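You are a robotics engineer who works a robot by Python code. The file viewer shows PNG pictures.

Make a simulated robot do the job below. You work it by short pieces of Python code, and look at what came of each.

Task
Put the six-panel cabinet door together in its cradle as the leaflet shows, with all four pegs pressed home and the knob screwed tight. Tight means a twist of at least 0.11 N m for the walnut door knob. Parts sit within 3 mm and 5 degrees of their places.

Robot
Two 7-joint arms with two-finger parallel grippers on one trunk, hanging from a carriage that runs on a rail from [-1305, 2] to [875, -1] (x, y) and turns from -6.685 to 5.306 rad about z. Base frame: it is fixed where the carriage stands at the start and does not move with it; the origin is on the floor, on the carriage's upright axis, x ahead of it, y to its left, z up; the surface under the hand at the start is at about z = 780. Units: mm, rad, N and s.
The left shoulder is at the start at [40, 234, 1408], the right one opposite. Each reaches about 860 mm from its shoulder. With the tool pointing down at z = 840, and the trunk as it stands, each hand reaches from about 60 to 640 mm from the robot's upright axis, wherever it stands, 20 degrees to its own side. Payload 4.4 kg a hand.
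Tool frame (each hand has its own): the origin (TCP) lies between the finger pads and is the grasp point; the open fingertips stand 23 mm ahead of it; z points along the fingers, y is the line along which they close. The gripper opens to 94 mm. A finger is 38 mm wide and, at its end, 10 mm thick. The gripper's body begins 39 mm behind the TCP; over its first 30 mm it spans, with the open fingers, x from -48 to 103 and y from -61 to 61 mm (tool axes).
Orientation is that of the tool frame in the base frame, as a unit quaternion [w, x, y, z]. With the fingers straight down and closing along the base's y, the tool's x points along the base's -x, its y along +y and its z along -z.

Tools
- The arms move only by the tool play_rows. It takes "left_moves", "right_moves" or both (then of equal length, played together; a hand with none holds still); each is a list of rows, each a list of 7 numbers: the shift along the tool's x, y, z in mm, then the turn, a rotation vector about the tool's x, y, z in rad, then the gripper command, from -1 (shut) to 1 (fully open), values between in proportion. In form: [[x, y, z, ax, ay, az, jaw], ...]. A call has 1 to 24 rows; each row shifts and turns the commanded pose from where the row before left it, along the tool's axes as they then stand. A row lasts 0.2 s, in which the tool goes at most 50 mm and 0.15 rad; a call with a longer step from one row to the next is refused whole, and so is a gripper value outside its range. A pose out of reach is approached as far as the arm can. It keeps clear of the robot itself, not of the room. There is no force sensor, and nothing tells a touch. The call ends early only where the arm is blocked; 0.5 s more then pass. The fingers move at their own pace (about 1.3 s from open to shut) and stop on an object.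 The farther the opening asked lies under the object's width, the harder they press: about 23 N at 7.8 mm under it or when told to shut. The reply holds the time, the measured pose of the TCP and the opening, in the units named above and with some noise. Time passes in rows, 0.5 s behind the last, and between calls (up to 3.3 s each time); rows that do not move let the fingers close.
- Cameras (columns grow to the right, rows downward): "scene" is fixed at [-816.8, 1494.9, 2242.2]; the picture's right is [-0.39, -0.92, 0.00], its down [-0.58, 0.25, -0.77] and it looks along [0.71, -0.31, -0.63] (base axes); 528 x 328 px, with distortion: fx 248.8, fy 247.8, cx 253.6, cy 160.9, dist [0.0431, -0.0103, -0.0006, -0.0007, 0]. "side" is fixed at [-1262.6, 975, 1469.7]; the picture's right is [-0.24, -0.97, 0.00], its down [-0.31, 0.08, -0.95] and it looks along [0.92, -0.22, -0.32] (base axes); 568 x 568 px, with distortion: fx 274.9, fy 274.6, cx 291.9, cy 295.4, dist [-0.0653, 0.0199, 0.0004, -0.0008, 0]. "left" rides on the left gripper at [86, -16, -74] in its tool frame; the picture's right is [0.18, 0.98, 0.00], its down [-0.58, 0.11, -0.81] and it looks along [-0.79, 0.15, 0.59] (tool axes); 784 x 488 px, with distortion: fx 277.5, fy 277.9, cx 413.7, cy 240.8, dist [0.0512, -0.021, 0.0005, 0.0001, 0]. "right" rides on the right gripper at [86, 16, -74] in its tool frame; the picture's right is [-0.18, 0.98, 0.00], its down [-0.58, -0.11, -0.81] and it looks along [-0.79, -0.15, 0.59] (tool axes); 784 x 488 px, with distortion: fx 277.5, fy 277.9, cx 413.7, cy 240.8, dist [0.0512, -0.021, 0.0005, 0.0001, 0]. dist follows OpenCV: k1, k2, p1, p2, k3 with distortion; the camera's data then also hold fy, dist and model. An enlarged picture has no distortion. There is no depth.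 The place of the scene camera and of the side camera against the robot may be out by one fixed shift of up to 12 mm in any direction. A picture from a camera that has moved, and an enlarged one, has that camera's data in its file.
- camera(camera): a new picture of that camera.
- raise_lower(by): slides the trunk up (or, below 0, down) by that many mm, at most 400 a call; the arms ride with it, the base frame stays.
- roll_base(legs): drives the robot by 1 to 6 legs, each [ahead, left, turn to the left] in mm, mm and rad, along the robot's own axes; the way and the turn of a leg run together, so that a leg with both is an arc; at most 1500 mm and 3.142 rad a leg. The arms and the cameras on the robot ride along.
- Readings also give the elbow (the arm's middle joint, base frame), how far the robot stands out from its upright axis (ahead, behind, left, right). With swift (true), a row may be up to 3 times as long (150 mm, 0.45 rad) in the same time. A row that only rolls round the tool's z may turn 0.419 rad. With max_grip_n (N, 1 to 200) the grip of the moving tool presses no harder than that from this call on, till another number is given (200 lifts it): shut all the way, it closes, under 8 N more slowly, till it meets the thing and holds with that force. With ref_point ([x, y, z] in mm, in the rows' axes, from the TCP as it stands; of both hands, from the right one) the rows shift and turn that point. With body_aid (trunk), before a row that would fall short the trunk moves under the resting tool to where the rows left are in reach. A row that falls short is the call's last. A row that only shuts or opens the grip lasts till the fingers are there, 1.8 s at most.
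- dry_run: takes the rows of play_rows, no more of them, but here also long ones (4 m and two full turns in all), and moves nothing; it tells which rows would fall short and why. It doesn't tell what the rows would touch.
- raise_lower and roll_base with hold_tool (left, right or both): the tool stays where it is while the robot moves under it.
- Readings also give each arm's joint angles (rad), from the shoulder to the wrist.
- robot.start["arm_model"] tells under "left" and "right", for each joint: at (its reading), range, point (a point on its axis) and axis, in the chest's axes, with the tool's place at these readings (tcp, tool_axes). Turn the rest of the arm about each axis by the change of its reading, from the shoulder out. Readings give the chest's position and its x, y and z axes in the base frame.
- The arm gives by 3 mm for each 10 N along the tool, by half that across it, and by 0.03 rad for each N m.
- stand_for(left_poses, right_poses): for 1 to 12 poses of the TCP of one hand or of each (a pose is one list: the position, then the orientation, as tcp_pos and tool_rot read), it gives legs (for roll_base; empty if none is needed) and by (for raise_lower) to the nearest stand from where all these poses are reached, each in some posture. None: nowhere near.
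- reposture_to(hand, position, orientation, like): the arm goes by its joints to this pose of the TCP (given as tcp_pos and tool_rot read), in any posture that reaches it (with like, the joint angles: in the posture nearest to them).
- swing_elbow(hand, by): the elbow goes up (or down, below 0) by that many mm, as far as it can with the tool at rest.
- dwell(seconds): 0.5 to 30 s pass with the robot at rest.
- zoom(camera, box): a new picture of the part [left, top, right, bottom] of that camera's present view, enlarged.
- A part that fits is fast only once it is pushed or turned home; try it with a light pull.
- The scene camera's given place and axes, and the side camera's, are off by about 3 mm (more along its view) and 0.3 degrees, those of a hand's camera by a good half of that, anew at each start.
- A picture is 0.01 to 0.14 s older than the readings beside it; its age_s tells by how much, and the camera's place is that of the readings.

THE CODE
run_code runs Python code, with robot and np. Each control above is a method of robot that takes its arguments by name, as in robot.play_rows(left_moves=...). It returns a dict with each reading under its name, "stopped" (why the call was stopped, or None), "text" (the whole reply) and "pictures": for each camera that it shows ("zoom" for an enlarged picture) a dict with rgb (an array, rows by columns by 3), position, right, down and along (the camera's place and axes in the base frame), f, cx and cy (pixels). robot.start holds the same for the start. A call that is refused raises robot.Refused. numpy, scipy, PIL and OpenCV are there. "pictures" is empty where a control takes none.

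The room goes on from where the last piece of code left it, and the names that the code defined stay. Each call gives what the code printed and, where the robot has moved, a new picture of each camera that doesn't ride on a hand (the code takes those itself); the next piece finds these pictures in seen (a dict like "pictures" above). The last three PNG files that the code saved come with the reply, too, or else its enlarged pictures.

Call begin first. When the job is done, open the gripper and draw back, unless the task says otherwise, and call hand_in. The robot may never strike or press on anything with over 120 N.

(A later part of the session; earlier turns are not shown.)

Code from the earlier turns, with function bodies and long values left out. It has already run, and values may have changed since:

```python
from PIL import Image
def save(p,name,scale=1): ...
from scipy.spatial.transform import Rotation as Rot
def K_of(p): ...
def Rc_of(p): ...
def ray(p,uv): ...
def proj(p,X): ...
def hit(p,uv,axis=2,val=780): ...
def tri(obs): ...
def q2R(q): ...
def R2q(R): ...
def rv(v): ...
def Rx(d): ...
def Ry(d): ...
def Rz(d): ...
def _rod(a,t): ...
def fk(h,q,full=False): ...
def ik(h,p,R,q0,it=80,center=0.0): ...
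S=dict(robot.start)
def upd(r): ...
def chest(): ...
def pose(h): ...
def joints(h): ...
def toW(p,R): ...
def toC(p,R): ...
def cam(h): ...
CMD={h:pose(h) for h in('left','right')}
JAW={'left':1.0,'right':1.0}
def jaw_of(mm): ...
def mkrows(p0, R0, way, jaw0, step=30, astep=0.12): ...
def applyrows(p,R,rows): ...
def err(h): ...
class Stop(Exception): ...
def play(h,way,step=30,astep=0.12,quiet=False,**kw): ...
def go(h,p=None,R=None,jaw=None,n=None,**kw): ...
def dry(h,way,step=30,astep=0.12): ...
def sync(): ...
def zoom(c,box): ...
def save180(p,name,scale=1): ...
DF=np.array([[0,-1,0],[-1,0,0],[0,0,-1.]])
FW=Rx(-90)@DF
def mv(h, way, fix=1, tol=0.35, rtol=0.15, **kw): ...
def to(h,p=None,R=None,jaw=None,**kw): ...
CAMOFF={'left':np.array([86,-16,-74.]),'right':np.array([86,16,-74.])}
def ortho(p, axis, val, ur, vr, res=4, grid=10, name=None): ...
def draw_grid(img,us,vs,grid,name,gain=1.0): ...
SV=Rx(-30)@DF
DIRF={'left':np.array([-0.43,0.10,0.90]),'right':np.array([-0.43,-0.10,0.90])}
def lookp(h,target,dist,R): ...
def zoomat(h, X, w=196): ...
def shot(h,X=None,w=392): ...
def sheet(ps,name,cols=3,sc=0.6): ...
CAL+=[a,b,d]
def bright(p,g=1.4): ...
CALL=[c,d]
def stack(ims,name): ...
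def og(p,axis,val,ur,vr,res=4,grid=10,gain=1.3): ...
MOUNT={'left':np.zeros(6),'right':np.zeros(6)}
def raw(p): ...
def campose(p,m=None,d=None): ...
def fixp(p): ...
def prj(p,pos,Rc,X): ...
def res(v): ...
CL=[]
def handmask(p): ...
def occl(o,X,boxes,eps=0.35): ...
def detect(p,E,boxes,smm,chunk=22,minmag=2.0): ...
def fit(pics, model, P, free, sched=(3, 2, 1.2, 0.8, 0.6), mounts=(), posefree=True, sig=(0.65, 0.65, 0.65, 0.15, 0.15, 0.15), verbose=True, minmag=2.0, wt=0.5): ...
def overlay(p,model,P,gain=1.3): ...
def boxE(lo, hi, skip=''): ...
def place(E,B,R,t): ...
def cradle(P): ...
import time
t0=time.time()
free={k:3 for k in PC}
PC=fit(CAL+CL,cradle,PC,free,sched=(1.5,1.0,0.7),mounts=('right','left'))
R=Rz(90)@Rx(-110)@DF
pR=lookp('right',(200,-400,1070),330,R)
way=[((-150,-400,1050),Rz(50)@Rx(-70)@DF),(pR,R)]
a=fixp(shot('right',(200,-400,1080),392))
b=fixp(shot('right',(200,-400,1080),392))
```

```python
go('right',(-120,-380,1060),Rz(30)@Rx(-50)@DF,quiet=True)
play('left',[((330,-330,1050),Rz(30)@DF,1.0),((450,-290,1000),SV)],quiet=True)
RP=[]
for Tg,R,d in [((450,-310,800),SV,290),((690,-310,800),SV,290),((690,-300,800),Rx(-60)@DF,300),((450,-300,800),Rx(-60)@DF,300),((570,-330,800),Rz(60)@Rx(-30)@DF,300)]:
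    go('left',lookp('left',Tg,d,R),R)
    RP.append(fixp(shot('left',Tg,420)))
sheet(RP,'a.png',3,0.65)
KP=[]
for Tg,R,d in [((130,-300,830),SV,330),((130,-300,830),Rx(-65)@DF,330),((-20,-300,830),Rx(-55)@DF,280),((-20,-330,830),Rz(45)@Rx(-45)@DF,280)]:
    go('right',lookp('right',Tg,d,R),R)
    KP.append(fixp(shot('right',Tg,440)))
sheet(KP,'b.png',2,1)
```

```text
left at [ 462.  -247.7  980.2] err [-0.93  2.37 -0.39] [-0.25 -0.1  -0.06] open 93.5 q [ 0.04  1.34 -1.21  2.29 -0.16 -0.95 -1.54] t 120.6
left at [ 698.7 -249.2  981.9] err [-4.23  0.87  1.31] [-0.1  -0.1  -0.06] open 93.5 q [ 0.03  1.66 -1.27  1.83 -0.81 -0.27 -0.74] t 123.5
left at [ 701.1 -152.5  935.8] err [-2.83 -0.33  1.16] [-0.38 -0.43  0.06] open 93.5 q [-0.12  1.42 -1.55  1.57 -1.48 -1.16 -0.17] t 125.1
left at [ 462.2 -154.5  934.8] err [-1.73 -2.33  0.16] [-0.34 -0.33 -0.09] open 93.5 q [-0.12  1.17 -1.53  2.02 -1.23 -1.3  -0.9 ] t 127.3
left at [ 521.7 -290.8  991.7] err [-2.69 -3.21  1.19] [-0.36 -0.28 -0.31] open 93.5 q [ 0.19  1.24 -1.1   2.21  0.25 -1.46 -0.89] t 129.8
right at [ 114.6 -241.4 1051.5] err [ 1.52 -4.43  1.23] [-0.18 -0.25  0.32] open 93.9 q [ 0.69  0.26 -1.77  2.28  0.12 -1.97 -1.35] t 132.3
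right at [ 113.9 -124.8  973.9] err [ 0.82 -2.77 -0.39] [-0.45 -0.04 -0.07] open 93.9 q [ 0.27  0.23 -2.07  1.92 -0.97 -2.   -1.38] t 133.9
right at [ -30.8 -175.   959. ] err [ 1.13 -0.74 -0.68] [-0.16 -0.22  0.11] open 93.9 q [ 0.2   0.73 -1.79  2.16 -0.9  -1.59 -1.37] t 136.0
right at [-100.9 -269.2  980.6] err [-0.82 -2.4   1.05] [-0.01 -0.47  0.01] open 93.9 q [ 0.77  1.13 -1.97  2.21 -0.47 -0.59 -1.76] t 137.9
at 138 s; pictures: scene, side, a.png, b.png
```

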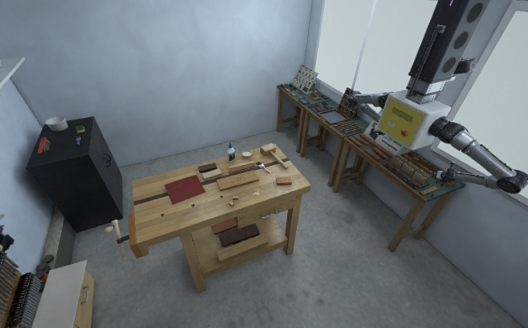

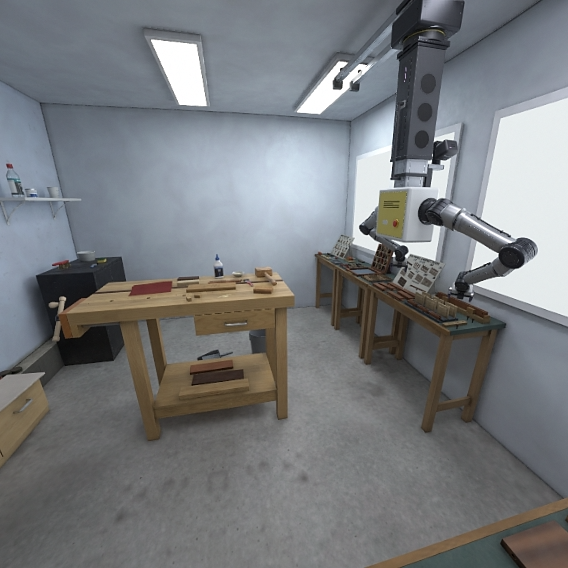

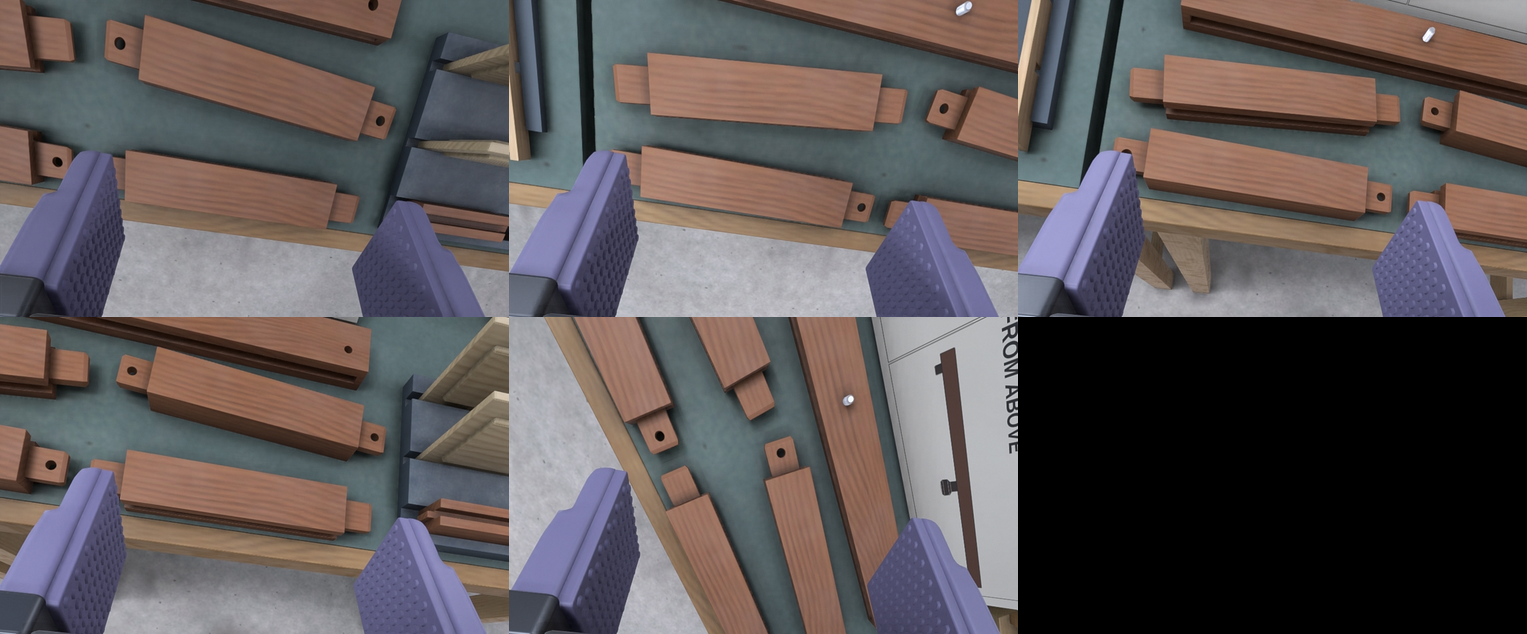

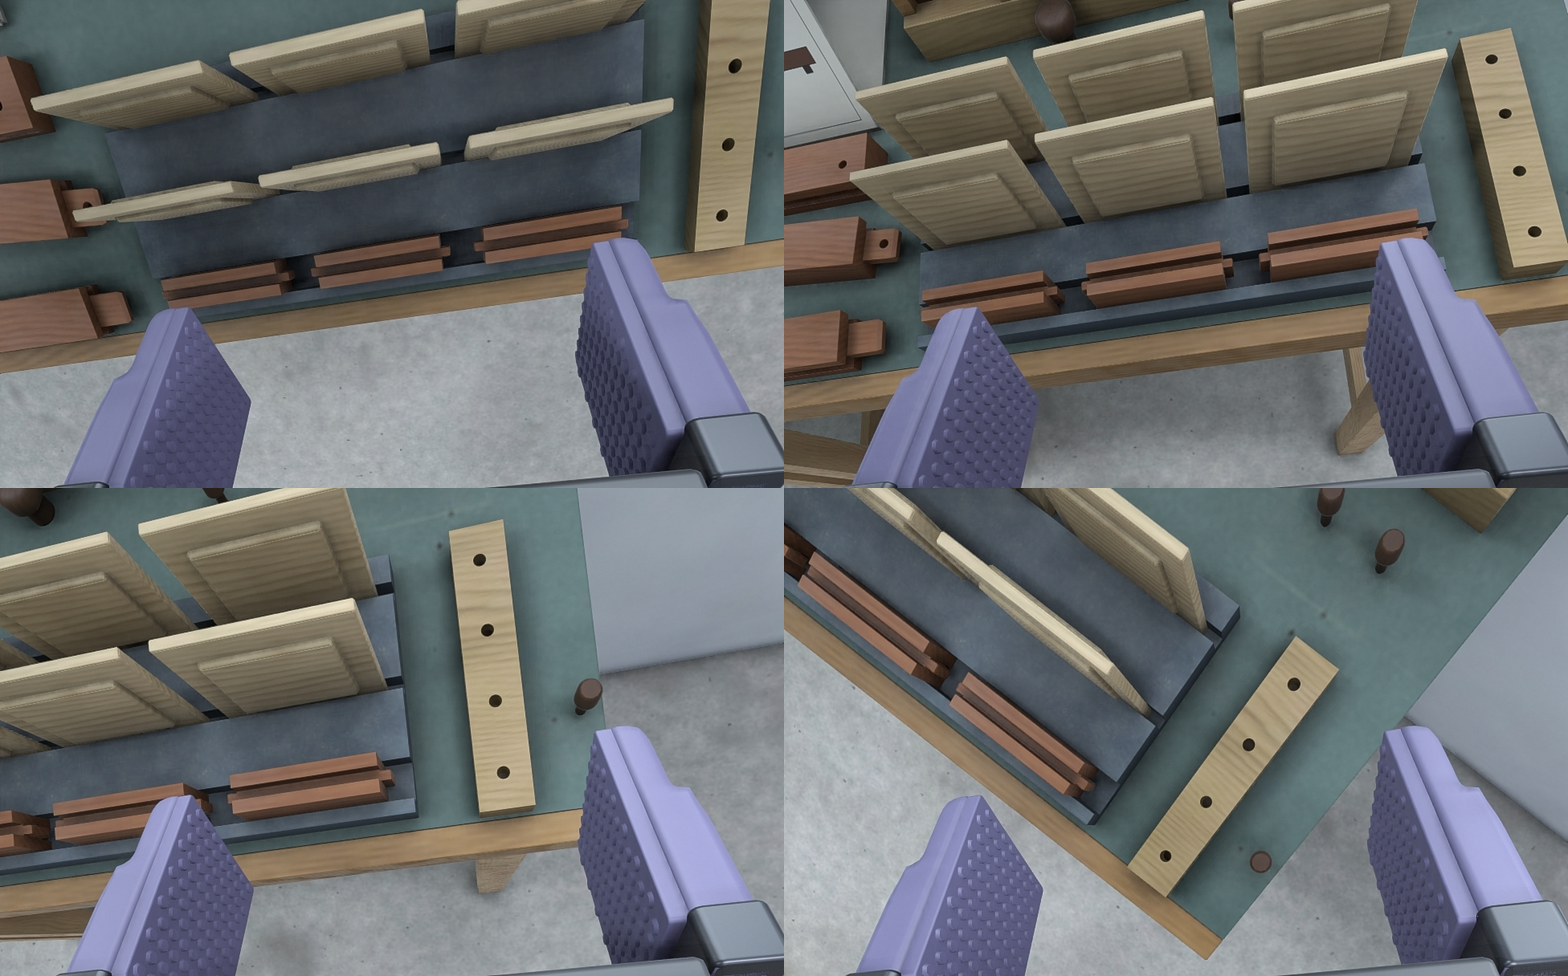

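```python
def rail_local(P,gr=(1,1)):
    l,w,t=P['rl']/2,P['rw']/2,P['rt']/2;g=3.5;tw,tt,tl=P['tw']/2,P['tt']/2,P['tl'];E=[];B=[]
    for sy in(-1,1):
        for sx in(-1,1): E.append([(sx*w,sy*t,-l),(sx*w,sy*t,l)])
        for sz in(-1,1): E.append([(-w,sy*t,sz*l),(w,sy*t,sz*l)])
    for sx,gg in zip((-1,1),gr):
        for sz in(-1,1):
            if gg:
                for sy in(-1,1): E.append([(sx*w,sy*g,sz*l),(sx*w,sy*t,sz*l)])
            else: E.append([(sx*w,-t,sz*l),(sx*w,t,sz*l)])
        if gg:
            for sy in(-1,1): E.append([(sx*w,sy*g,-l),(sx*w,sy*g,l)])
    B.append(((-w,-t,-l),(w,t,l)))
    for sz in(-1,1):
        for sy in(-1,1):
            for sx in(-1,1): E.append([(sx*tw,sy*tt,sz*l),(sx*tw,sy*tt,sz*(l+tl-2.5))])
            E.append([(-tw+1.5,sy*(tt-P['tc']),sz*(l+tl)),(tw-1.5,sy*(tt-P['tc']),sz*(l+tl))])
    B.append(((-tw,-tt,-l-tl+1),(tw,tt,l+tl-1)))
    return E,B
def stile_local(P):
    # top stile as it ends up: groove down, stud toward +y; origin at the middle of the grooved face
    L,T,Hh,g=P['sL']/2,P['rt']/2,P['sH'],3.5
    E=boxE((-L,-T,0),(L,T,Hh))+boxE((-196.4,-g,0),(196.4,g,0),'bv');return E,[((-L,-T,0),(L,T,Hh))]
LIE=np.array([[0,0,1],[-1,0,0],[0,-1,0.]])   # rail lying: local z -> +x, local x -> -y, local y -> -z
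print(np.linalg.det(LIE))
def lying(P):
    E=[];B=[]
    for n,gr in (('A',(0,1)),('B',(0,1)),('C',(1,1)),('D',(1,1))):
        e,b=place(*rail_local(P,gr),Rz(P[n+'a'])@LIE,(P[n+'x'],P[n+'y'],P['tz']+P['rt']/2));E+=e;B+=b
    e,b=place(*stile_local(P),Rz(P['Sa'])@Rx(90),(P['Sx'],P['Sy'],P['tz']+P['rt']/2));E+=e;B+=b
    return np.array(E),B
PL=dict(rl=168,rw=37.6,rt=21.7,tw=24,tt=6,tl=24,tc=1.2,tz=780.4,Ax=449,Ay=-327.5,Aa=-4.5,Bx=695,By=-252,Ba=-0.5,Cx=691,Cy=-321,Ca=6,Dx=459,Dy=-249,Da=0,Sx=565,Sy=-373.5,Sa=-0.6,sL=405.5,sH=40)
sheet([overlay(p,lying,PL) for p in RP[:4]],'a.png',2,1)
```

```text
1.0
at 138 s; pictures: a.png
```

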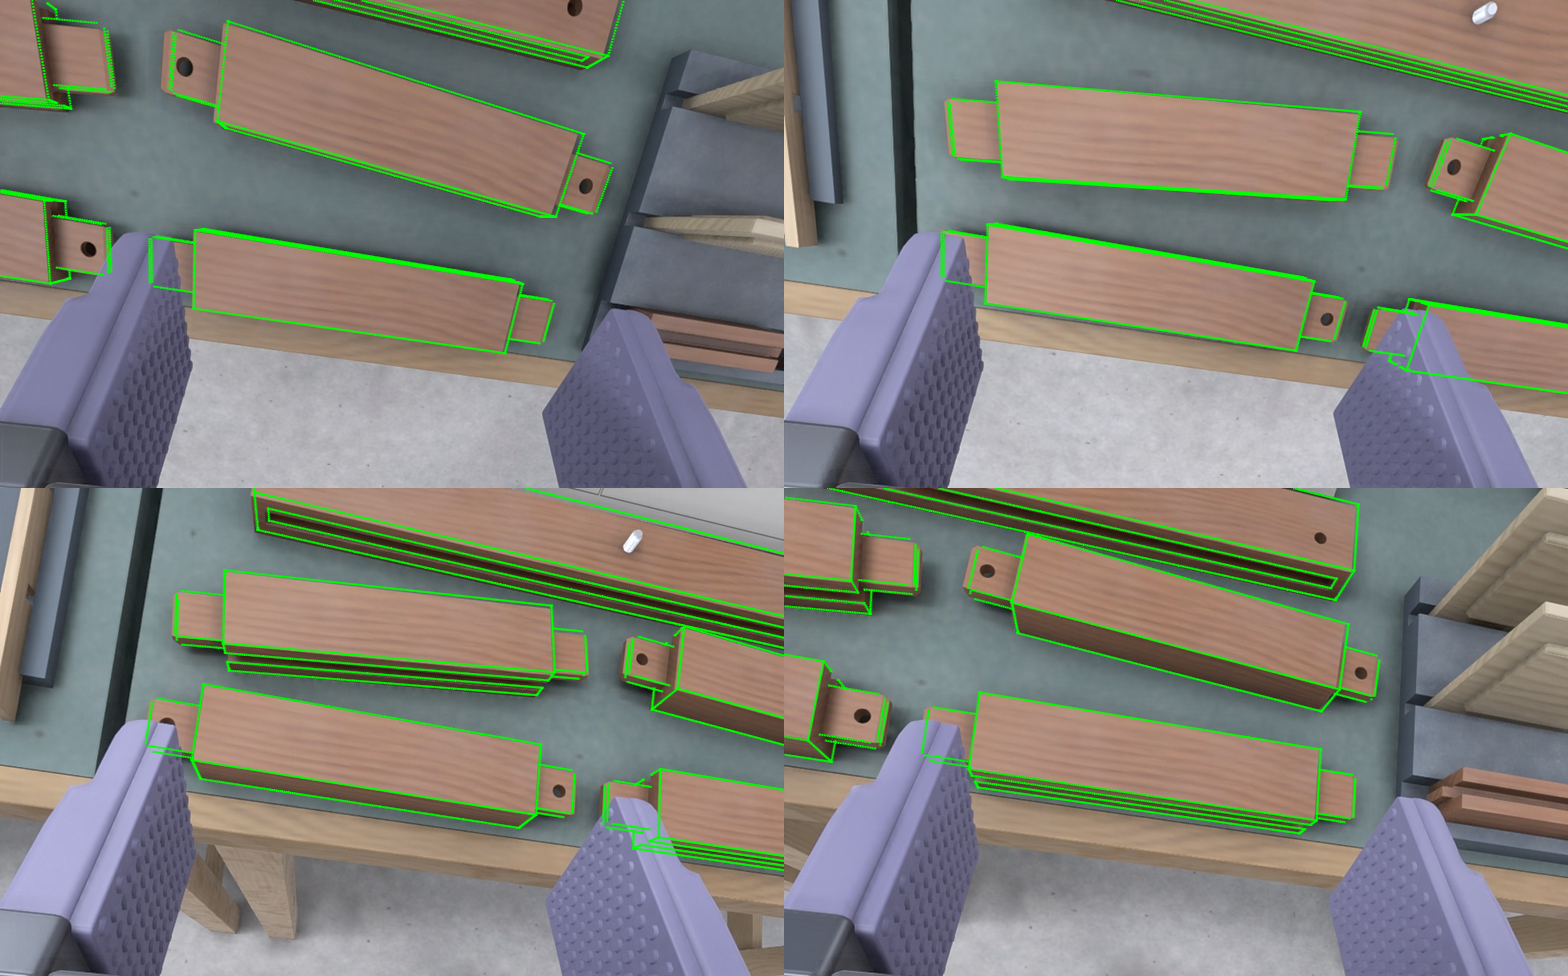

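```python
PL['tl']=25
fr={k:3 for k in PL};fr.update(tz=0.3,sL=0.3,rt=0.2,sH=.3,tc=0.5,tt=0.5)
for p in CALL: fixp(p)
PL=fit(RP+CALL,lying,PL,fr,sched=(3,2.2,1.5,1,0.7))
print([p['d'] for p in RP+CALL])
sheet([overlay(p,lying,PL) for p in (RP[0],RP[2],CALL[0],RP[4])],'a.png',2,1)
```

```text
n [255, 305, 315, 296, 299, 388, 283] med mm [0.11, 0.16, 0.06, 0.06, 0.07, 0.06, 0.05]
{'rl': '167.37±0.15', 'rw': '37.62±0.05', 'rt': '21.45±0.06', 'tw': '23.69±0.08', 'tt': '5.61±0.14', 'tl': '26.03±0.07', 'tc': '1.28±0.16', 'tz': '780.39±0.23', 'Ax': '450.63±0.34', 'Ay': '-327.50±0.33', 'Aa': '-4.56±0.07', 'Bx': '694.85±0.31', 'By': '-252.07±0.31', 'Ba': '-0.67±0.07', 'Cx': '690.98±0.32', 'Cy': '-320.61±0.33', 'Ca': '5.55±0.07', 'Dx': '459.56±0.32', 'Dy': '-249.02±0.31', 'Da': '0.01±0.07', 'Sx': '566.48±0.38', 'Sy': '-372.48±0.33', 'Sa': '-0.61±0.06', 'sL': '405.51±0.26', 'sH': '39.76±0.10'}
[array([-0.43, -0.27,  0.01, -0.12,  0.05, -0.05]), array([-0.35,  0.04, -0.47, -0.05, -0.07,  0.02]), array([-0.14,  0.08,  0.41, -0.11, -0.04, -0.02]), array([ 0.02,  0.46,  0.37, -0.03,  0.01,  0.07]), array([-0.07,  0.11, -0.08, -0.03,  0.03,  0.05]), array([ 0.81, -0.48, -0.19, -0.18, -0.  , -0.04]), array([ 0.81, -0.48, -0.19, -0.18, -0.  , -0.04])]
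at 138 s; pictures: a.png
```

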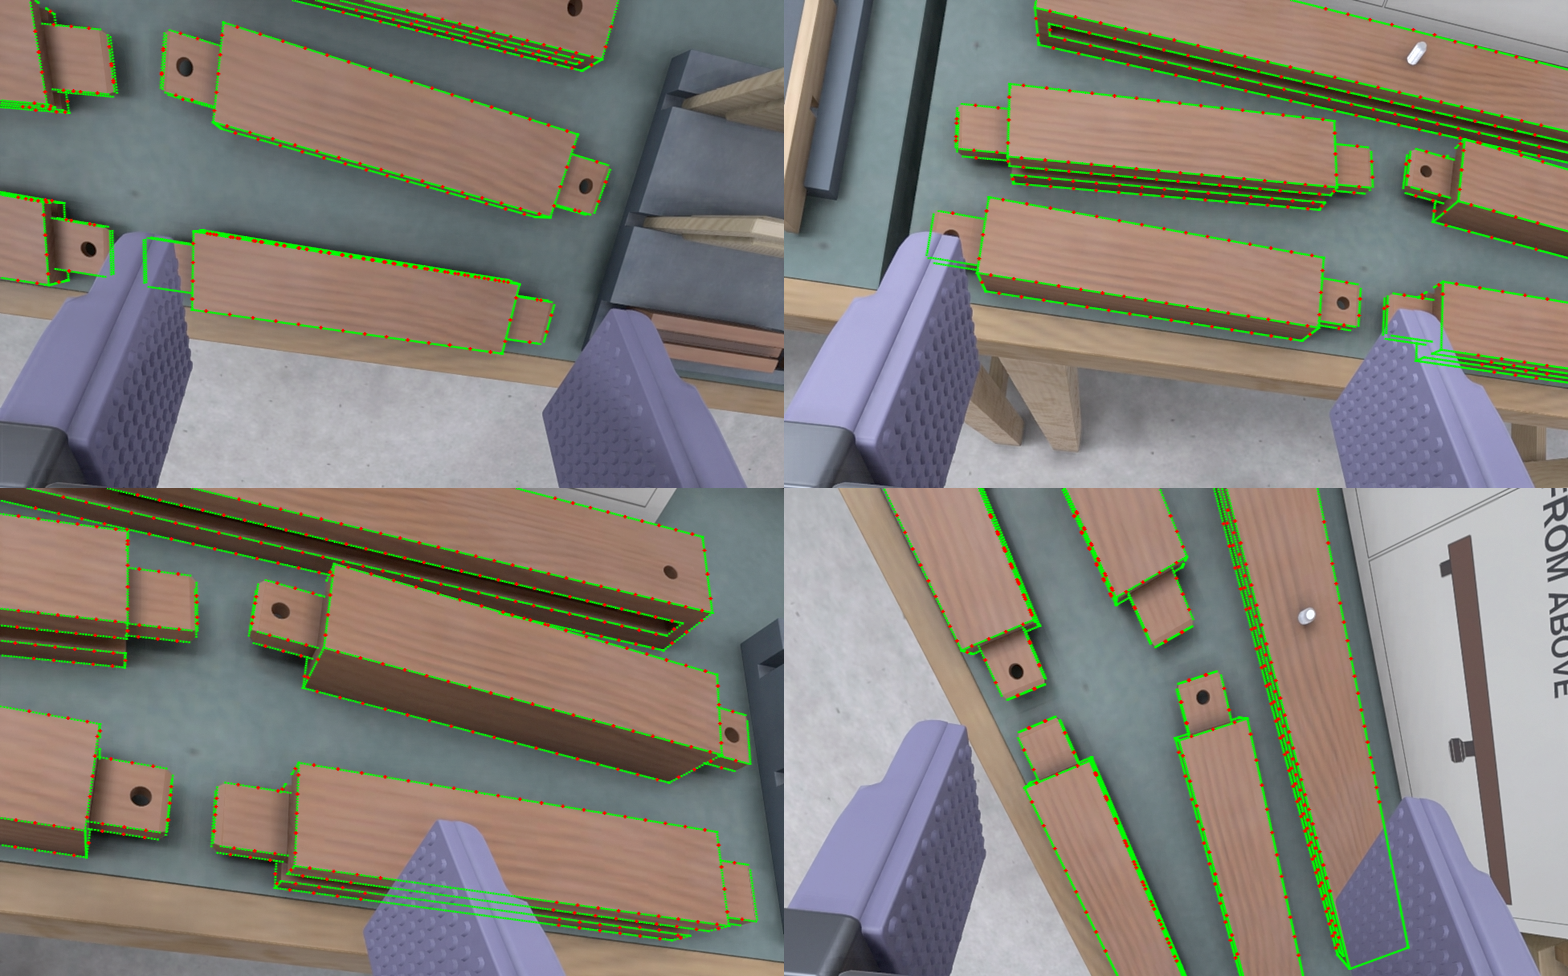

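```python
I3=np.eye(3);Z3=np.zeros(3)
def abox(x,y,z): return (I3,Z3,(min(x),min(y),min(z)),(max(x),max(y),max(z)))
ENV={'table':abox((-138,2600),(-660,-216),(740,780.4)),'wall':abox((-2000,3000),(-800,-643),(0,2500)),
 'leaflet':(Rx(30.7),np.array([0,-428,780.]),(376,-30,0),(795,0,312)),
 'cradle':abox((-101,329),(-547,-487),(780,842)),'stile0':abox((-89,317),(-528,-506),(809,849.6)),
 'rack':abox((-40,330),(-385,-228),(780,797)),'panels':abox((-30,322),(-375,-300),(780,880)),'muntins':abox((-30,322),(-262,-236),(780,815)),
 'pegblock':abox((-100,-68),(-400,-232),(780,797)),'pegs':abox((-88,85),(-458,-438),(780,815)),'peg4':abox((-135,-115),(-290,-268),(780,815)),'knob':abox((190,225),(-487,-450),(780,815)),
 'topstile':abox((363,770),(-415,-370),(780,803)),'kumiko':abox((830,1500),(-660,-216),(780,1100))}
for n in 'ABCD': ENV['rail'+n]=(Rz(PL[n+'a']),np.array([PL[n+'x'],PL[n+'y'],791.3]),(-110,-19,-11),(110,19,11))
def bpts(lo,hi,s=7):
    ax=[np.linspace(a,b,max(2,int(np.ceil((b-a)/s))+1)) for a,b in zip(lo,hi)];G=np.stack(np.meshgrid(*ax,indexing='ij'),-1).reshape(-1,3)
    return G[(np.isclose(G,lo)|np.isclose(G,hi)).any(1)]
def handpts(h,op):
    o=op/2;cy=CAMOFF[h][1];d={}
    d['finger']=np.vstack([bpts((-19,a,0),(19,b,23),4) for a,b in((o,o+10.5),(-o-10.5,-o))]+[bpts((-20,a,-39),(20,b,0),5) for a,b in((o,o+14.5),(-o-14.5,-o))])
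    d['body']=np.vstack([bpts((-29,-max(48,o+14),-96),(29,max(48,o+14),-39)),bpts((-48,-18,-82),(-28,18,-45))])
    d['cam']=np.vstack([bpts((76,cy-18,-102),(114,cy+18,-66)),bpts((29,min(cy,0)-6,-112),(80,max(cy,0)+6,-84))])
    d['wrist']=np.array([[r*np.cos(a),r*np.sin(a),z] for z,r in((-100,36),(-120,38),(-140,48),(-162,52),(-185,48),(-205,30)) for a in np.arange(0,6.28,0.3)])
    return d
def bdist(X,b):
    Y=(X-b[1])@b[0];q=np.maximum(np.array(b[2])-Y,Y-np.array(b[3]));return np.linalg.norm(np.maximum(q,0),axis=1)+np.minimum(q.max(1),0)
def armpts(h,q):
    c,C=chest();P=fk(h,q,True)[2]@C.T+c
    return np.array([P[5]+(P[3]-P[5])*t for t in np.linspace(0,1,12)]+[P[3]+(P[1]-P[3])*t for t in np.linspace(0,1,8)]),np.r_[np.linspace(45,62,12),np.full(8,62)]
from scipy.spatial import cKDTree
HELD={'left':None,'right':None}
def check(h,way,lim=12,op=None,ignore=(),start=None):
    p,R=CMD[h] if start is None else start;rows,_,_,_=mkrows(p,R,way,JAW[h],12,0.08);q=joints(h);best={}
    o='right' if h=='left' else 'left';po,Ro=pose(o);ot=cKDTree(np.vstack(list(handpts(o,S[o+'_opening']).values()))@Ro.T+po);oa,orad=armpts(o,joints(o));maxe=0
    def note(k,d,i):
        if d<best.get(k,(1e9,))[0]:best[k]=(round(float(d),1),np.round(i).tolist())
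    for r in rows:
        p,R=applyrows(p,R,[r]);hp=handpts(h,op if op is not None else max((r[6]+1)*47,S[h+'_opening'] if r[6]<-0.99 else 0))
        if HELD[h] is not None: hp['held']=HELD[h]
        q,e,er=ik(h,*toC(p,R),q,it=12);maxe=max(maxe,e);ap,ar=armpts(h,q)
        for k,X in hp.items():
            X=X@R.T+p
            for n,b in ENV.items():
                if n not in ignore: note((k,n),bdist(X,b).min(),p)
            note((k,'otherhand'),ot.query(X)[0].min()-4,p);note((k,'otherarm'),(np.linalg.norm(X[::3,None]-oa,axis=2)-orad).min(),p)
        for n,b in ENV.items(): note(('arm',n),(bdist(ap,b)-ar).min()-15,p)
        note(('arm','otherarm'),(np.linalg.norm(ap[:,None]-oa,axis=2)-orad-ar[:,None]).min(),p);note(('arm','otherhand'),(ot.query(ap)[0]-ar).min(),p)
    bad={k:v for k,v in best.items() if v[0]<lim}
    print('check',h,'ikerr %.1f'%maxe,'q',q,bad);return min(v[0] for v in best.values())
def safe(h,way,margin=3,ignore=(),op=None,**kw):
    m=check(h,way,ignore=ignore,op=op)
    if m<margin: raise Stop('clearance %.1f'%m)
    t=dry(h,way)['text']
    if 'every row is in reach' not in t: raise Stop(t)
    return play(h,way,**kw)
def loc(h,model,P,X,w=420,sched=(2.5,1.6,1,0.7),setcmd=True):
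    p=fixp(shot(h,X,w));fit([p],model,P,{},sched=sched)
    print('loc',h,p['tcpe'],'vs cmd',p['tcpe']-CMD[h][0],np.degrees(Rot.from_matrix(p['Rte']@CMD[h][1].T).as_rotvec()),'d',p['d'])
    if setcmd: CMD[h]=(p['tcpe'].copy(),p['Rte'].copy())
    return p
DX=np.diag([1.,-1,-1])   # down, camera on +x side
def railpick(n,sgn=1,off=28):
    Rr=Rz(PL[n+'a']);R=Rr@(DX if sgn>0 else Rz(180)@DX);return np.array([PL[n+'x'],PL[n+'y'],806.])+Rr@[sgn*off,0,0],R
pk,Rk=railpick('A')
safe('left',[(pk+[0,0,130],Rk,jaw_of(50)),(pk+[0,0,50],Rk)])
p=loc('left',lying,PL,pk+[0,0,0],600)
Image.fromarray(overlay(p,lying,PL)).save('a.png')
```

```text
check left ikerr 0.0 q [ 0.2   0.97 -1.    1.68  0.78 -1.04 -0.91] {}
left at [ 476.7 -332.3  858.1] err [-1.84 -2.57  2.1 ] [-0.58 -0.09 -0.03] open 50.0 q [ 0.22  0.98 -1.03  1.7   0.77 -1.03 -0.88] t 140.2
n [217] med mm [0.06]
{}
loc left [ 476.85 -331.35  858.85] vs cmd [-1.69 -1.62  2.85] [-0.46 -0.03 -0.01] d [-0.62  0.77  0.44  0.02  0.08  0.06]
at 140 s; pictures: scene, side, a.png
```

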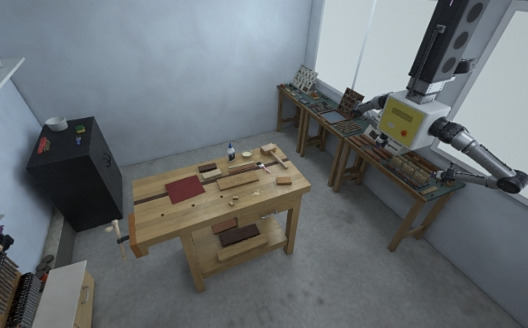

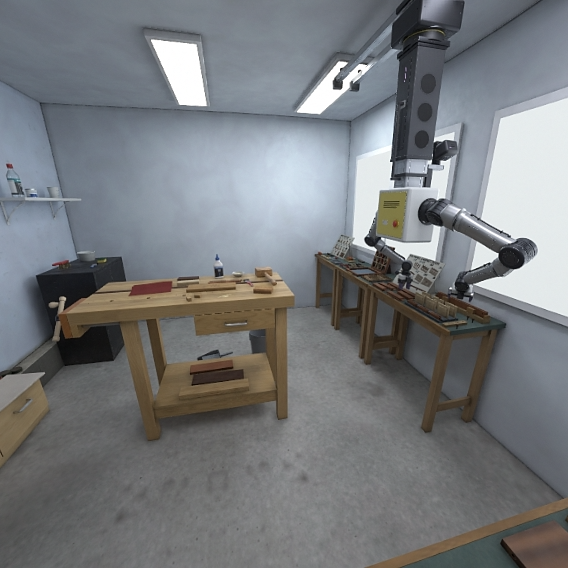

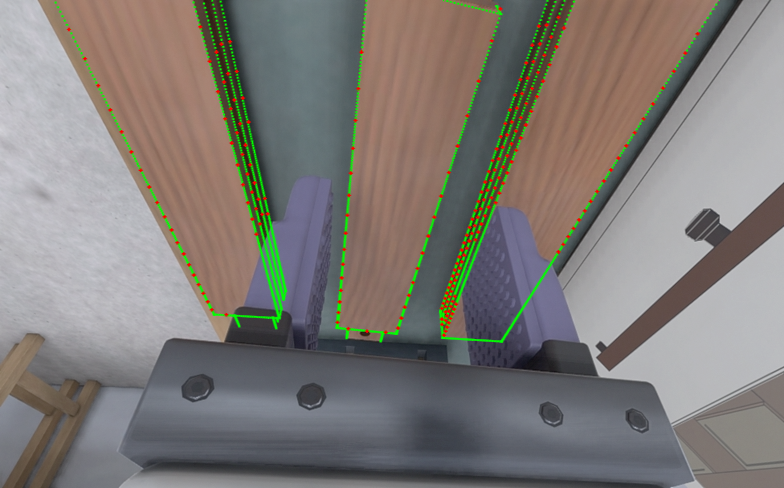

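```python
check('left',[(pk,Rk)])
go('left',pk+[0,0,30],Rk);go('left',pk,Rk,step=10)
p=fixp(shot('left',pk,600));fit([p],lying,PL,{},sched=(2,1.2,0.7));print(p['tcpe']-pk)
go('left',jaw=-1)
p2=fixp(shot('left',pk,600))
print(S['left_opening'])
del ENV['railA']
go('left',pk+[0,0,60],Rk,step=15)
p3=fixp(shot('left',pk,600))
sheet([overlay(p,lying,PL),p2,p3],'a.png',2,1)
```

```text
check left ikerr 0.0 q [ 0.22  0.88 -1.06  1.51  0.76 -0.95 -0.95] {('finger', 'table'): (2.6, [479.0, -330.0, 806.0]), ('finger', 'topstile'): (2.9, [478.0, -330.0, 827.0]), ('finger', 'railA'): (5.5, [478.0, -330.0, 827.0])}
left at [ 478.3 -328.   833.7] err [-0.24  1.73 -2.3 ] [ 0.1  -0.35 -0.03] open 50.0 q [ 0.22  0.94 -1.04  1.62  0.76 -1.   -0.91] t 140.8
left at [ 479.6 -330.7  804.1] err [ 1.06 -0.97 -1.9 ] [ 0.1  -0.35 -0.03] open 50.0 q [ 0.22  0.88 -1.06  1.5   0.76 -0.94 -0.96] t 141.7
n [147] med mm [0.08]
{}
[ 1.03 -1.23 -0.68]
left at [ 479.7 -330.8  804.2] err [ 1.16 -1.07 -1.8 ] [-0.01 -0.34 -0.14] open 37.7 q [ 0.22  0.88 -1.06  1.5   0.76 -0.94 -0.96] t 142.7
37.7
left at [ 479.2 -329.6  863.7] err [ 0.66  0.13 -2.3 ] [-0.01 -0.34 -0.14] open 37.7 q [ 0.22  0.99 -1.03  1.72  0.78 -1.05 -0.88] t 144.6
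at 145 s; pictures: scene, side, a.png
```

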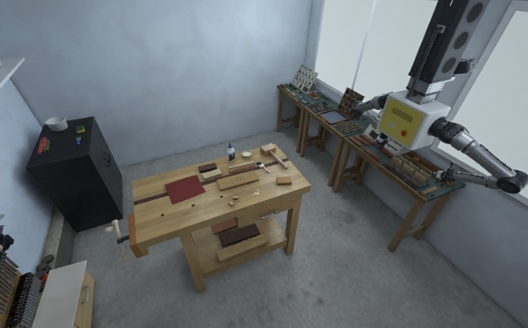

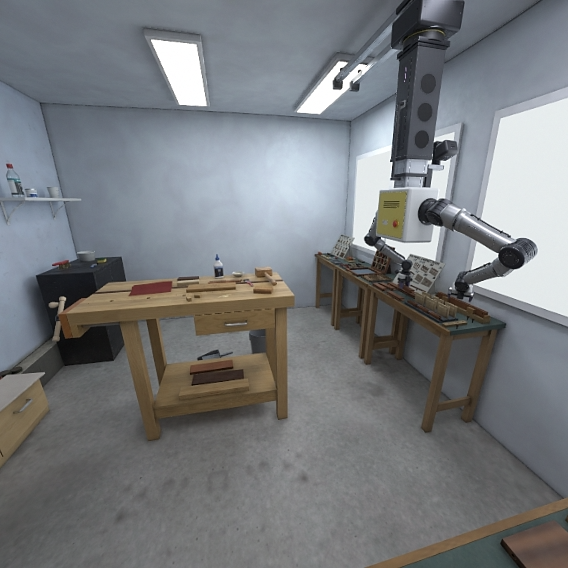

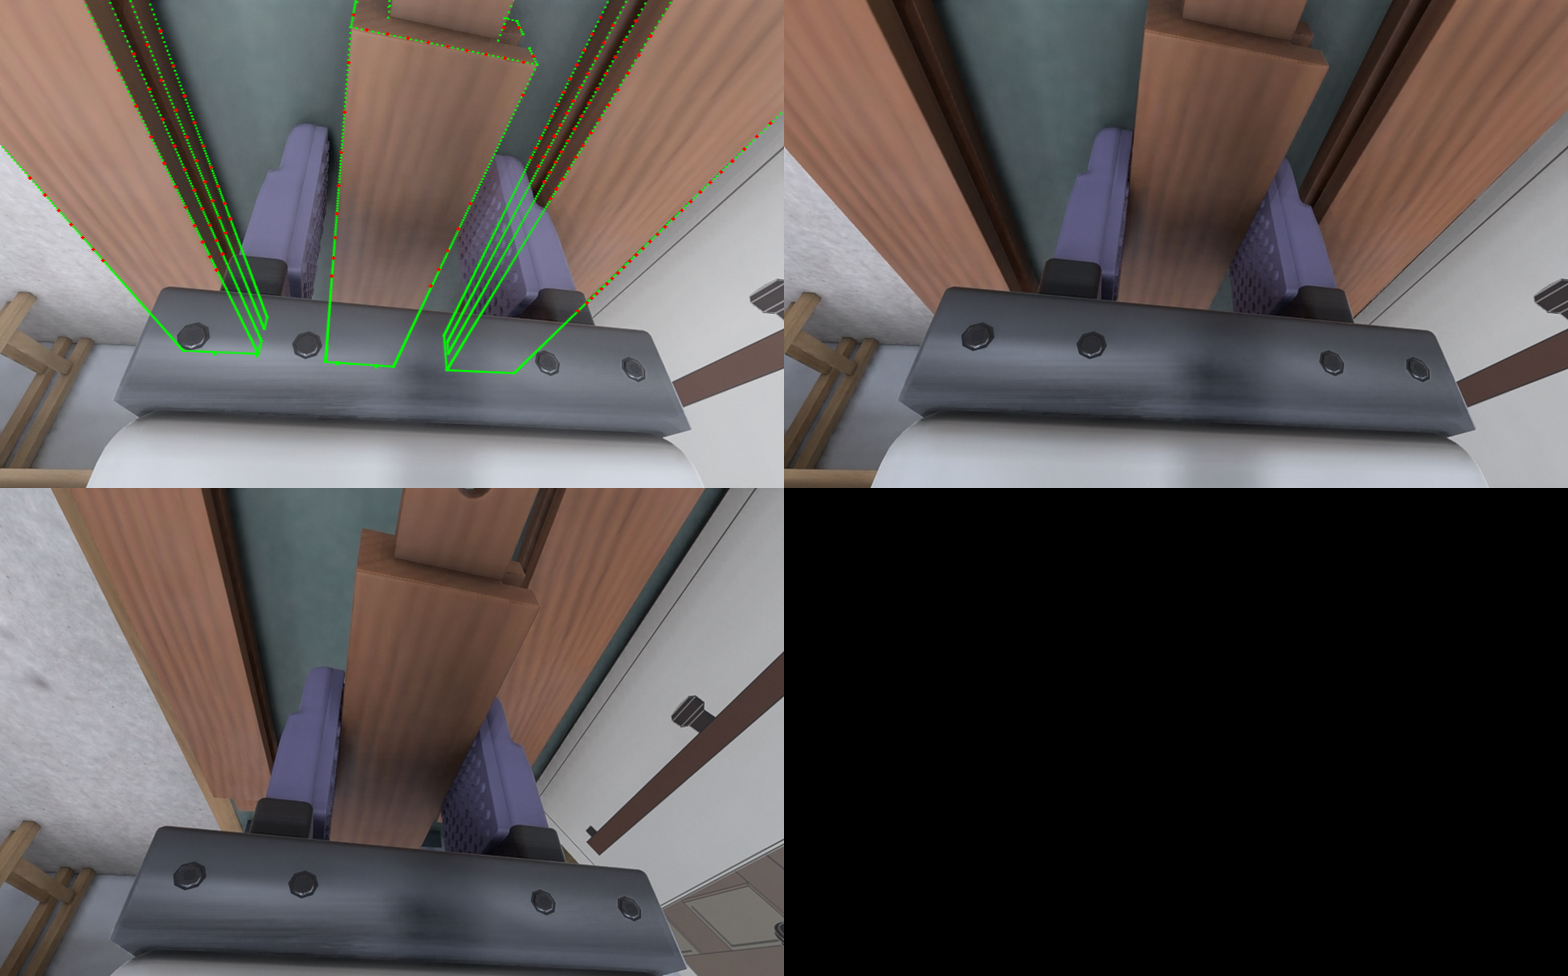

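```python
RAILT=np.array([[0,0,1],[1,0,0],[0,1,0.]])  # rail axes in the tool
HELD['left']=bpts((-28-110,-19,3),(-28+110,19,25),6)
def view(h,T,dist,az,el,roll=0):
    R=Rz(az)@Rx(-(90-el+25))@DF
    if roll: R=rv(R@DIRF[h]*np.radians(roll))@R
    return lookp(h,T,dist,R),R
def door(x,y=0,z=0): return np.array([PC['x'],PC['y'],PC['z']])+Rz(PC['yaw'])@np.array([x,y,z],float)
MX=[183.95,61.3,-61.3,-183.95]
seat=door(MX[0],14,83.75+28)
safe('left',[(pk+[0,0,170],Rk),((440,-320,1030),DF),((340,-400,1030),FW),(seat+[0,0,60],FW),(seat+[0,0,36],FW)])
pv,Rv=view('right',door(MX[0],0,20),280,55,38)
safe('right',[((-20,-350,1020),Rv),(pv,Rv)])
a=fixp(shot('right',door(MX[0]-20,0,25),330));save(a,'a.png',1.5)
```

```text
check left ikerr 0.0 q [ 0.3   0.61 -1.12  1.65 -1.21 -1.01 -1.21] {('held', 'stile0'): (9.8, [298.0, -503.0, 997.0])}
left at [ 297.9 -505.2  994.7] err [-0.33 -1.89 -2.66] [-0.   -0.   -0.23] open 37.7 q [ 0.29  0.6  -1.1   1.63 -1.23 -0.99 -1.2 ] t 152.7
check right ikerr 0.0 q [ 0.51  0.4  -1.43  1.47 -1.53 -0.23 -0.96] {}
right at [ 156.6 -434.2  944.3] err [ 0.53 -1.85  1.56] [-0.35 -0.3   0.18] open 93.9 q [ 0.53  0.4  -1.46  1.46 -1.55 -0.26 -0.92] t 155.6
at 156 s; pictures: scene, side, a.png
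```

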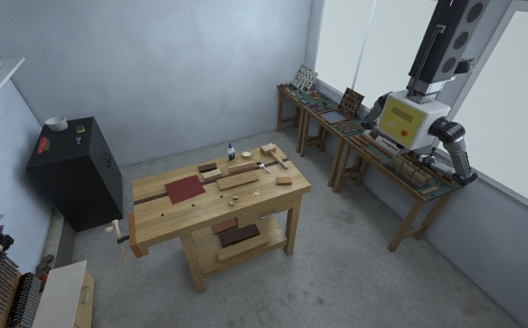

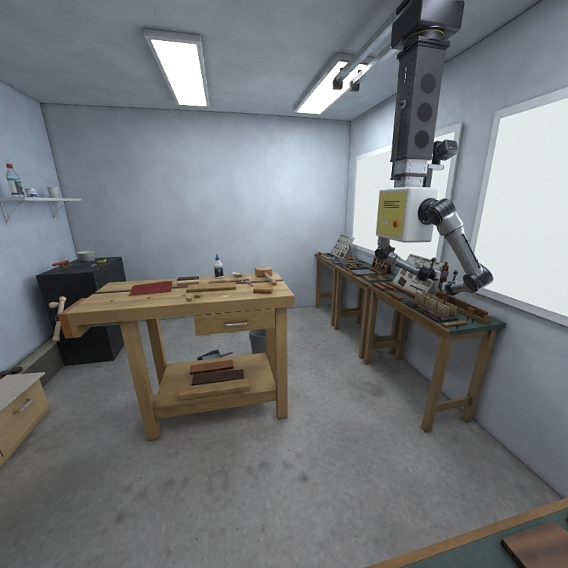

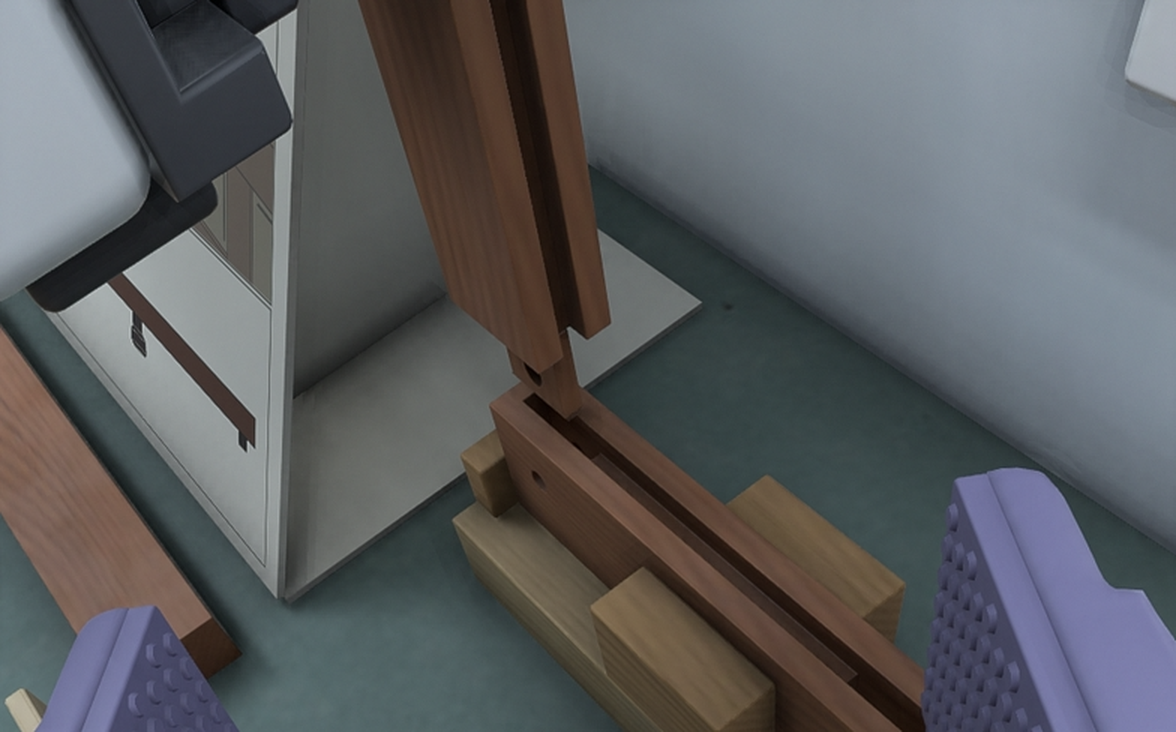

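```python
PD=dict(PC);PD.update({k:PL[k] for k in('rl','rw','rt','tw','tt','tl','tc','sL','sH')});PD['rt']=21.55
PARTS={}   # name -> (local model fn, default)
def pp(P,n): return Rz(P['yaw'])@rv(np.radians([P[n+'.a'],P[n+'.b'],P[n+'.c']])),np.array([P['x'],P['y'],P['z']])+Rz(P['yaw'])@np.array([P[n+'.x'],P[n+'.y'],P[n+'.z']])
def scene(P):
    E,B=cradle(P);E=list(E)
    for n,fn in PARTS.items():
        e,b=place(*fn(P),*pp(P,n));E+=e;B+=b
    return np.array(E),B
def railfn(gr):
    def f(P):
        E,B=rail_local(P,gr);o=np.array([0,0,P['rl']/2]);return np.array(E)+o,[(np.array(a)+o,np.array(b)+o) for a,b in B]
    return f
def setp(n,x,y,z,a=0,b=0,c=0): PD.update({n+'.x':x,n+'.y':y,n+'.z':z,n+'.a':a,n+'.b':b,n+'.c':c})
def fr6(n,s=3,r=1.5): return {n+'.x':s,n+'.y':s,n+'.z':s,n+'.a':r,n+'.b':r,n+'.c':r}
def get6(n): return np.array([PD[n+'.'+k] for k in 'xyzabc'])
PARTS['r0']=railfn((1,0));setp('r0',MX[0],-1.5,34)
pv2,Rv2=view('right',door(MX[0],0,20),290,85,40)
safe('right',[(pv2,Rv2)])
b=fixp(shot('right',door(MX[0]-20,0,25),330))
fit([a,b],cradle,PC,{},sched=(2.5,1.5,1))
PD=fit([a,b],scene,PD,fr6('r0'),sched=(3,2,1.2,0.8,0.6))
sheet([overlay(x,scene,PD) for x in(a,b)],'a.png',2,1)
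```

```text
check right ikerr 0.0 q [ 1.15  0.19 -2.33  1.02 -2.31 -0.77  0.45] {}
right at [ 127.7 -517.3  956.2] err [ 0.05 -1.93  1.27] [ 0.09 -0.28  0.16] open 93.9 q [ 1.14  0.19 -2.33  1.01 -2.31 -0.78  0.45] t 157.2
n [180, 147] med mm [0.06, 0.12]
{}
n [285, 243] med mm [0.05, 0.12]
{'r0.x': '184.45±0.31', 'r0.y': '1.01±0.12', 'r0.z': '33.17±0.36', 'r0.a': '0.60±0.13', 'r0.b': '-0.16±0.34', 'r0.c': '-0.07±0.14'}
at 157 s; pictures: scene, side, a.png
```

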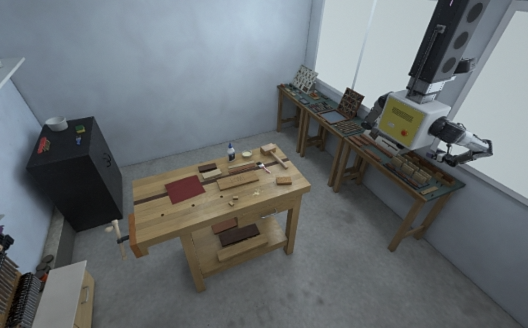

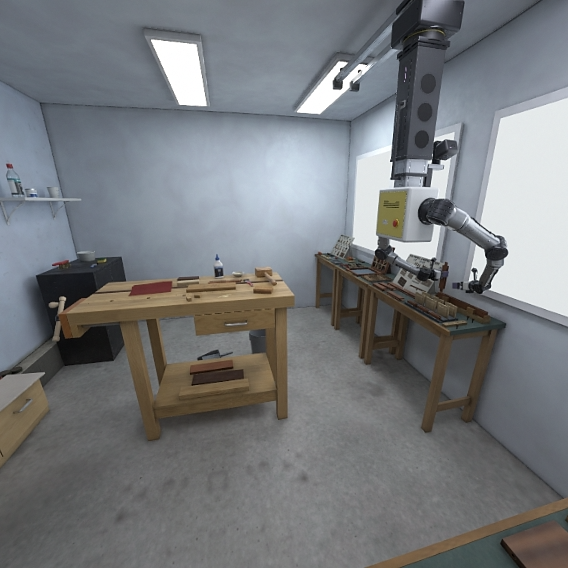

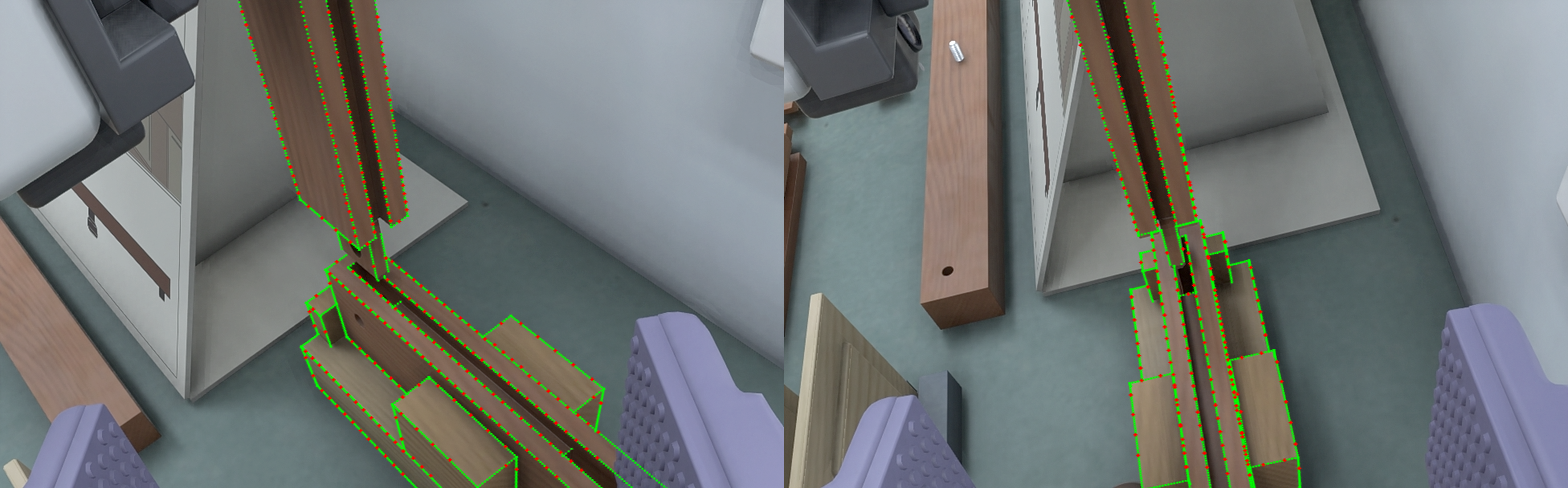

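```python
def carry_pose(h,n,t6):
    R0,t0=pp(PD,n);Q=dict(PD);Q.update({n+'.'+k:v for k,v in zip('xyzabc',t6)});R1,t1=pp(Q,n);dR=R1@R0.T
    return t1+dR@(CMD[h][0]-t0),dR@CMD[h][1]
def carry(h,n,t6,step=6,**kw):
    p,R=carry_pose(h,n,t6);r=go(h,p,R,step=step,**kw);setp(n,*t6);return r
def watch(h,n,X,w=330,s=1.0,r=0.4,extra=(),sched=(2,1.2,0.8,0.6),free=None):
    global PD
    p=fixp(shot(h,X,w));fit([p],cradle,PC,{},sched=(2.5,1.5,1),verbose=False)
    PD=fit([p]+list(extra),scene,PD,fr6(n,s,r) if free is None else free,sched=sched);return p
carry('left','r0',(MX[0],0,28.5,0,0,0))
go('right',pv,Rv,quiet=True)
a=watch('right','r0',door(MX[0]-20,0,25))
z=shot('right',door(MX[0],0,5),140)
sheet([overlay(a,scene,PD),bright(z)],'a.png',2,1)
```

```text
left at [ 299.  -503.3  991.2] err [ 0.96 -0.18 -1.34] [ 0.14 -0.05 -0.18] open 37.7 q [ 0.29  0.59 -1.11  1.61 -1.25 -1.   -1.17] t 157.8
n [224] med mm [0.08]
{'r0.x': '183.84±0.54', 'r0.y': '-0.56±0.31', 'r0.z': '28.62±0.56', 'r0.a': '-0.08±0.22', 'r0.b': '0.08±0.34', 'r0.c': '-0.14±0.20'}
at 159 s; pictures: scene, side, a.png
```

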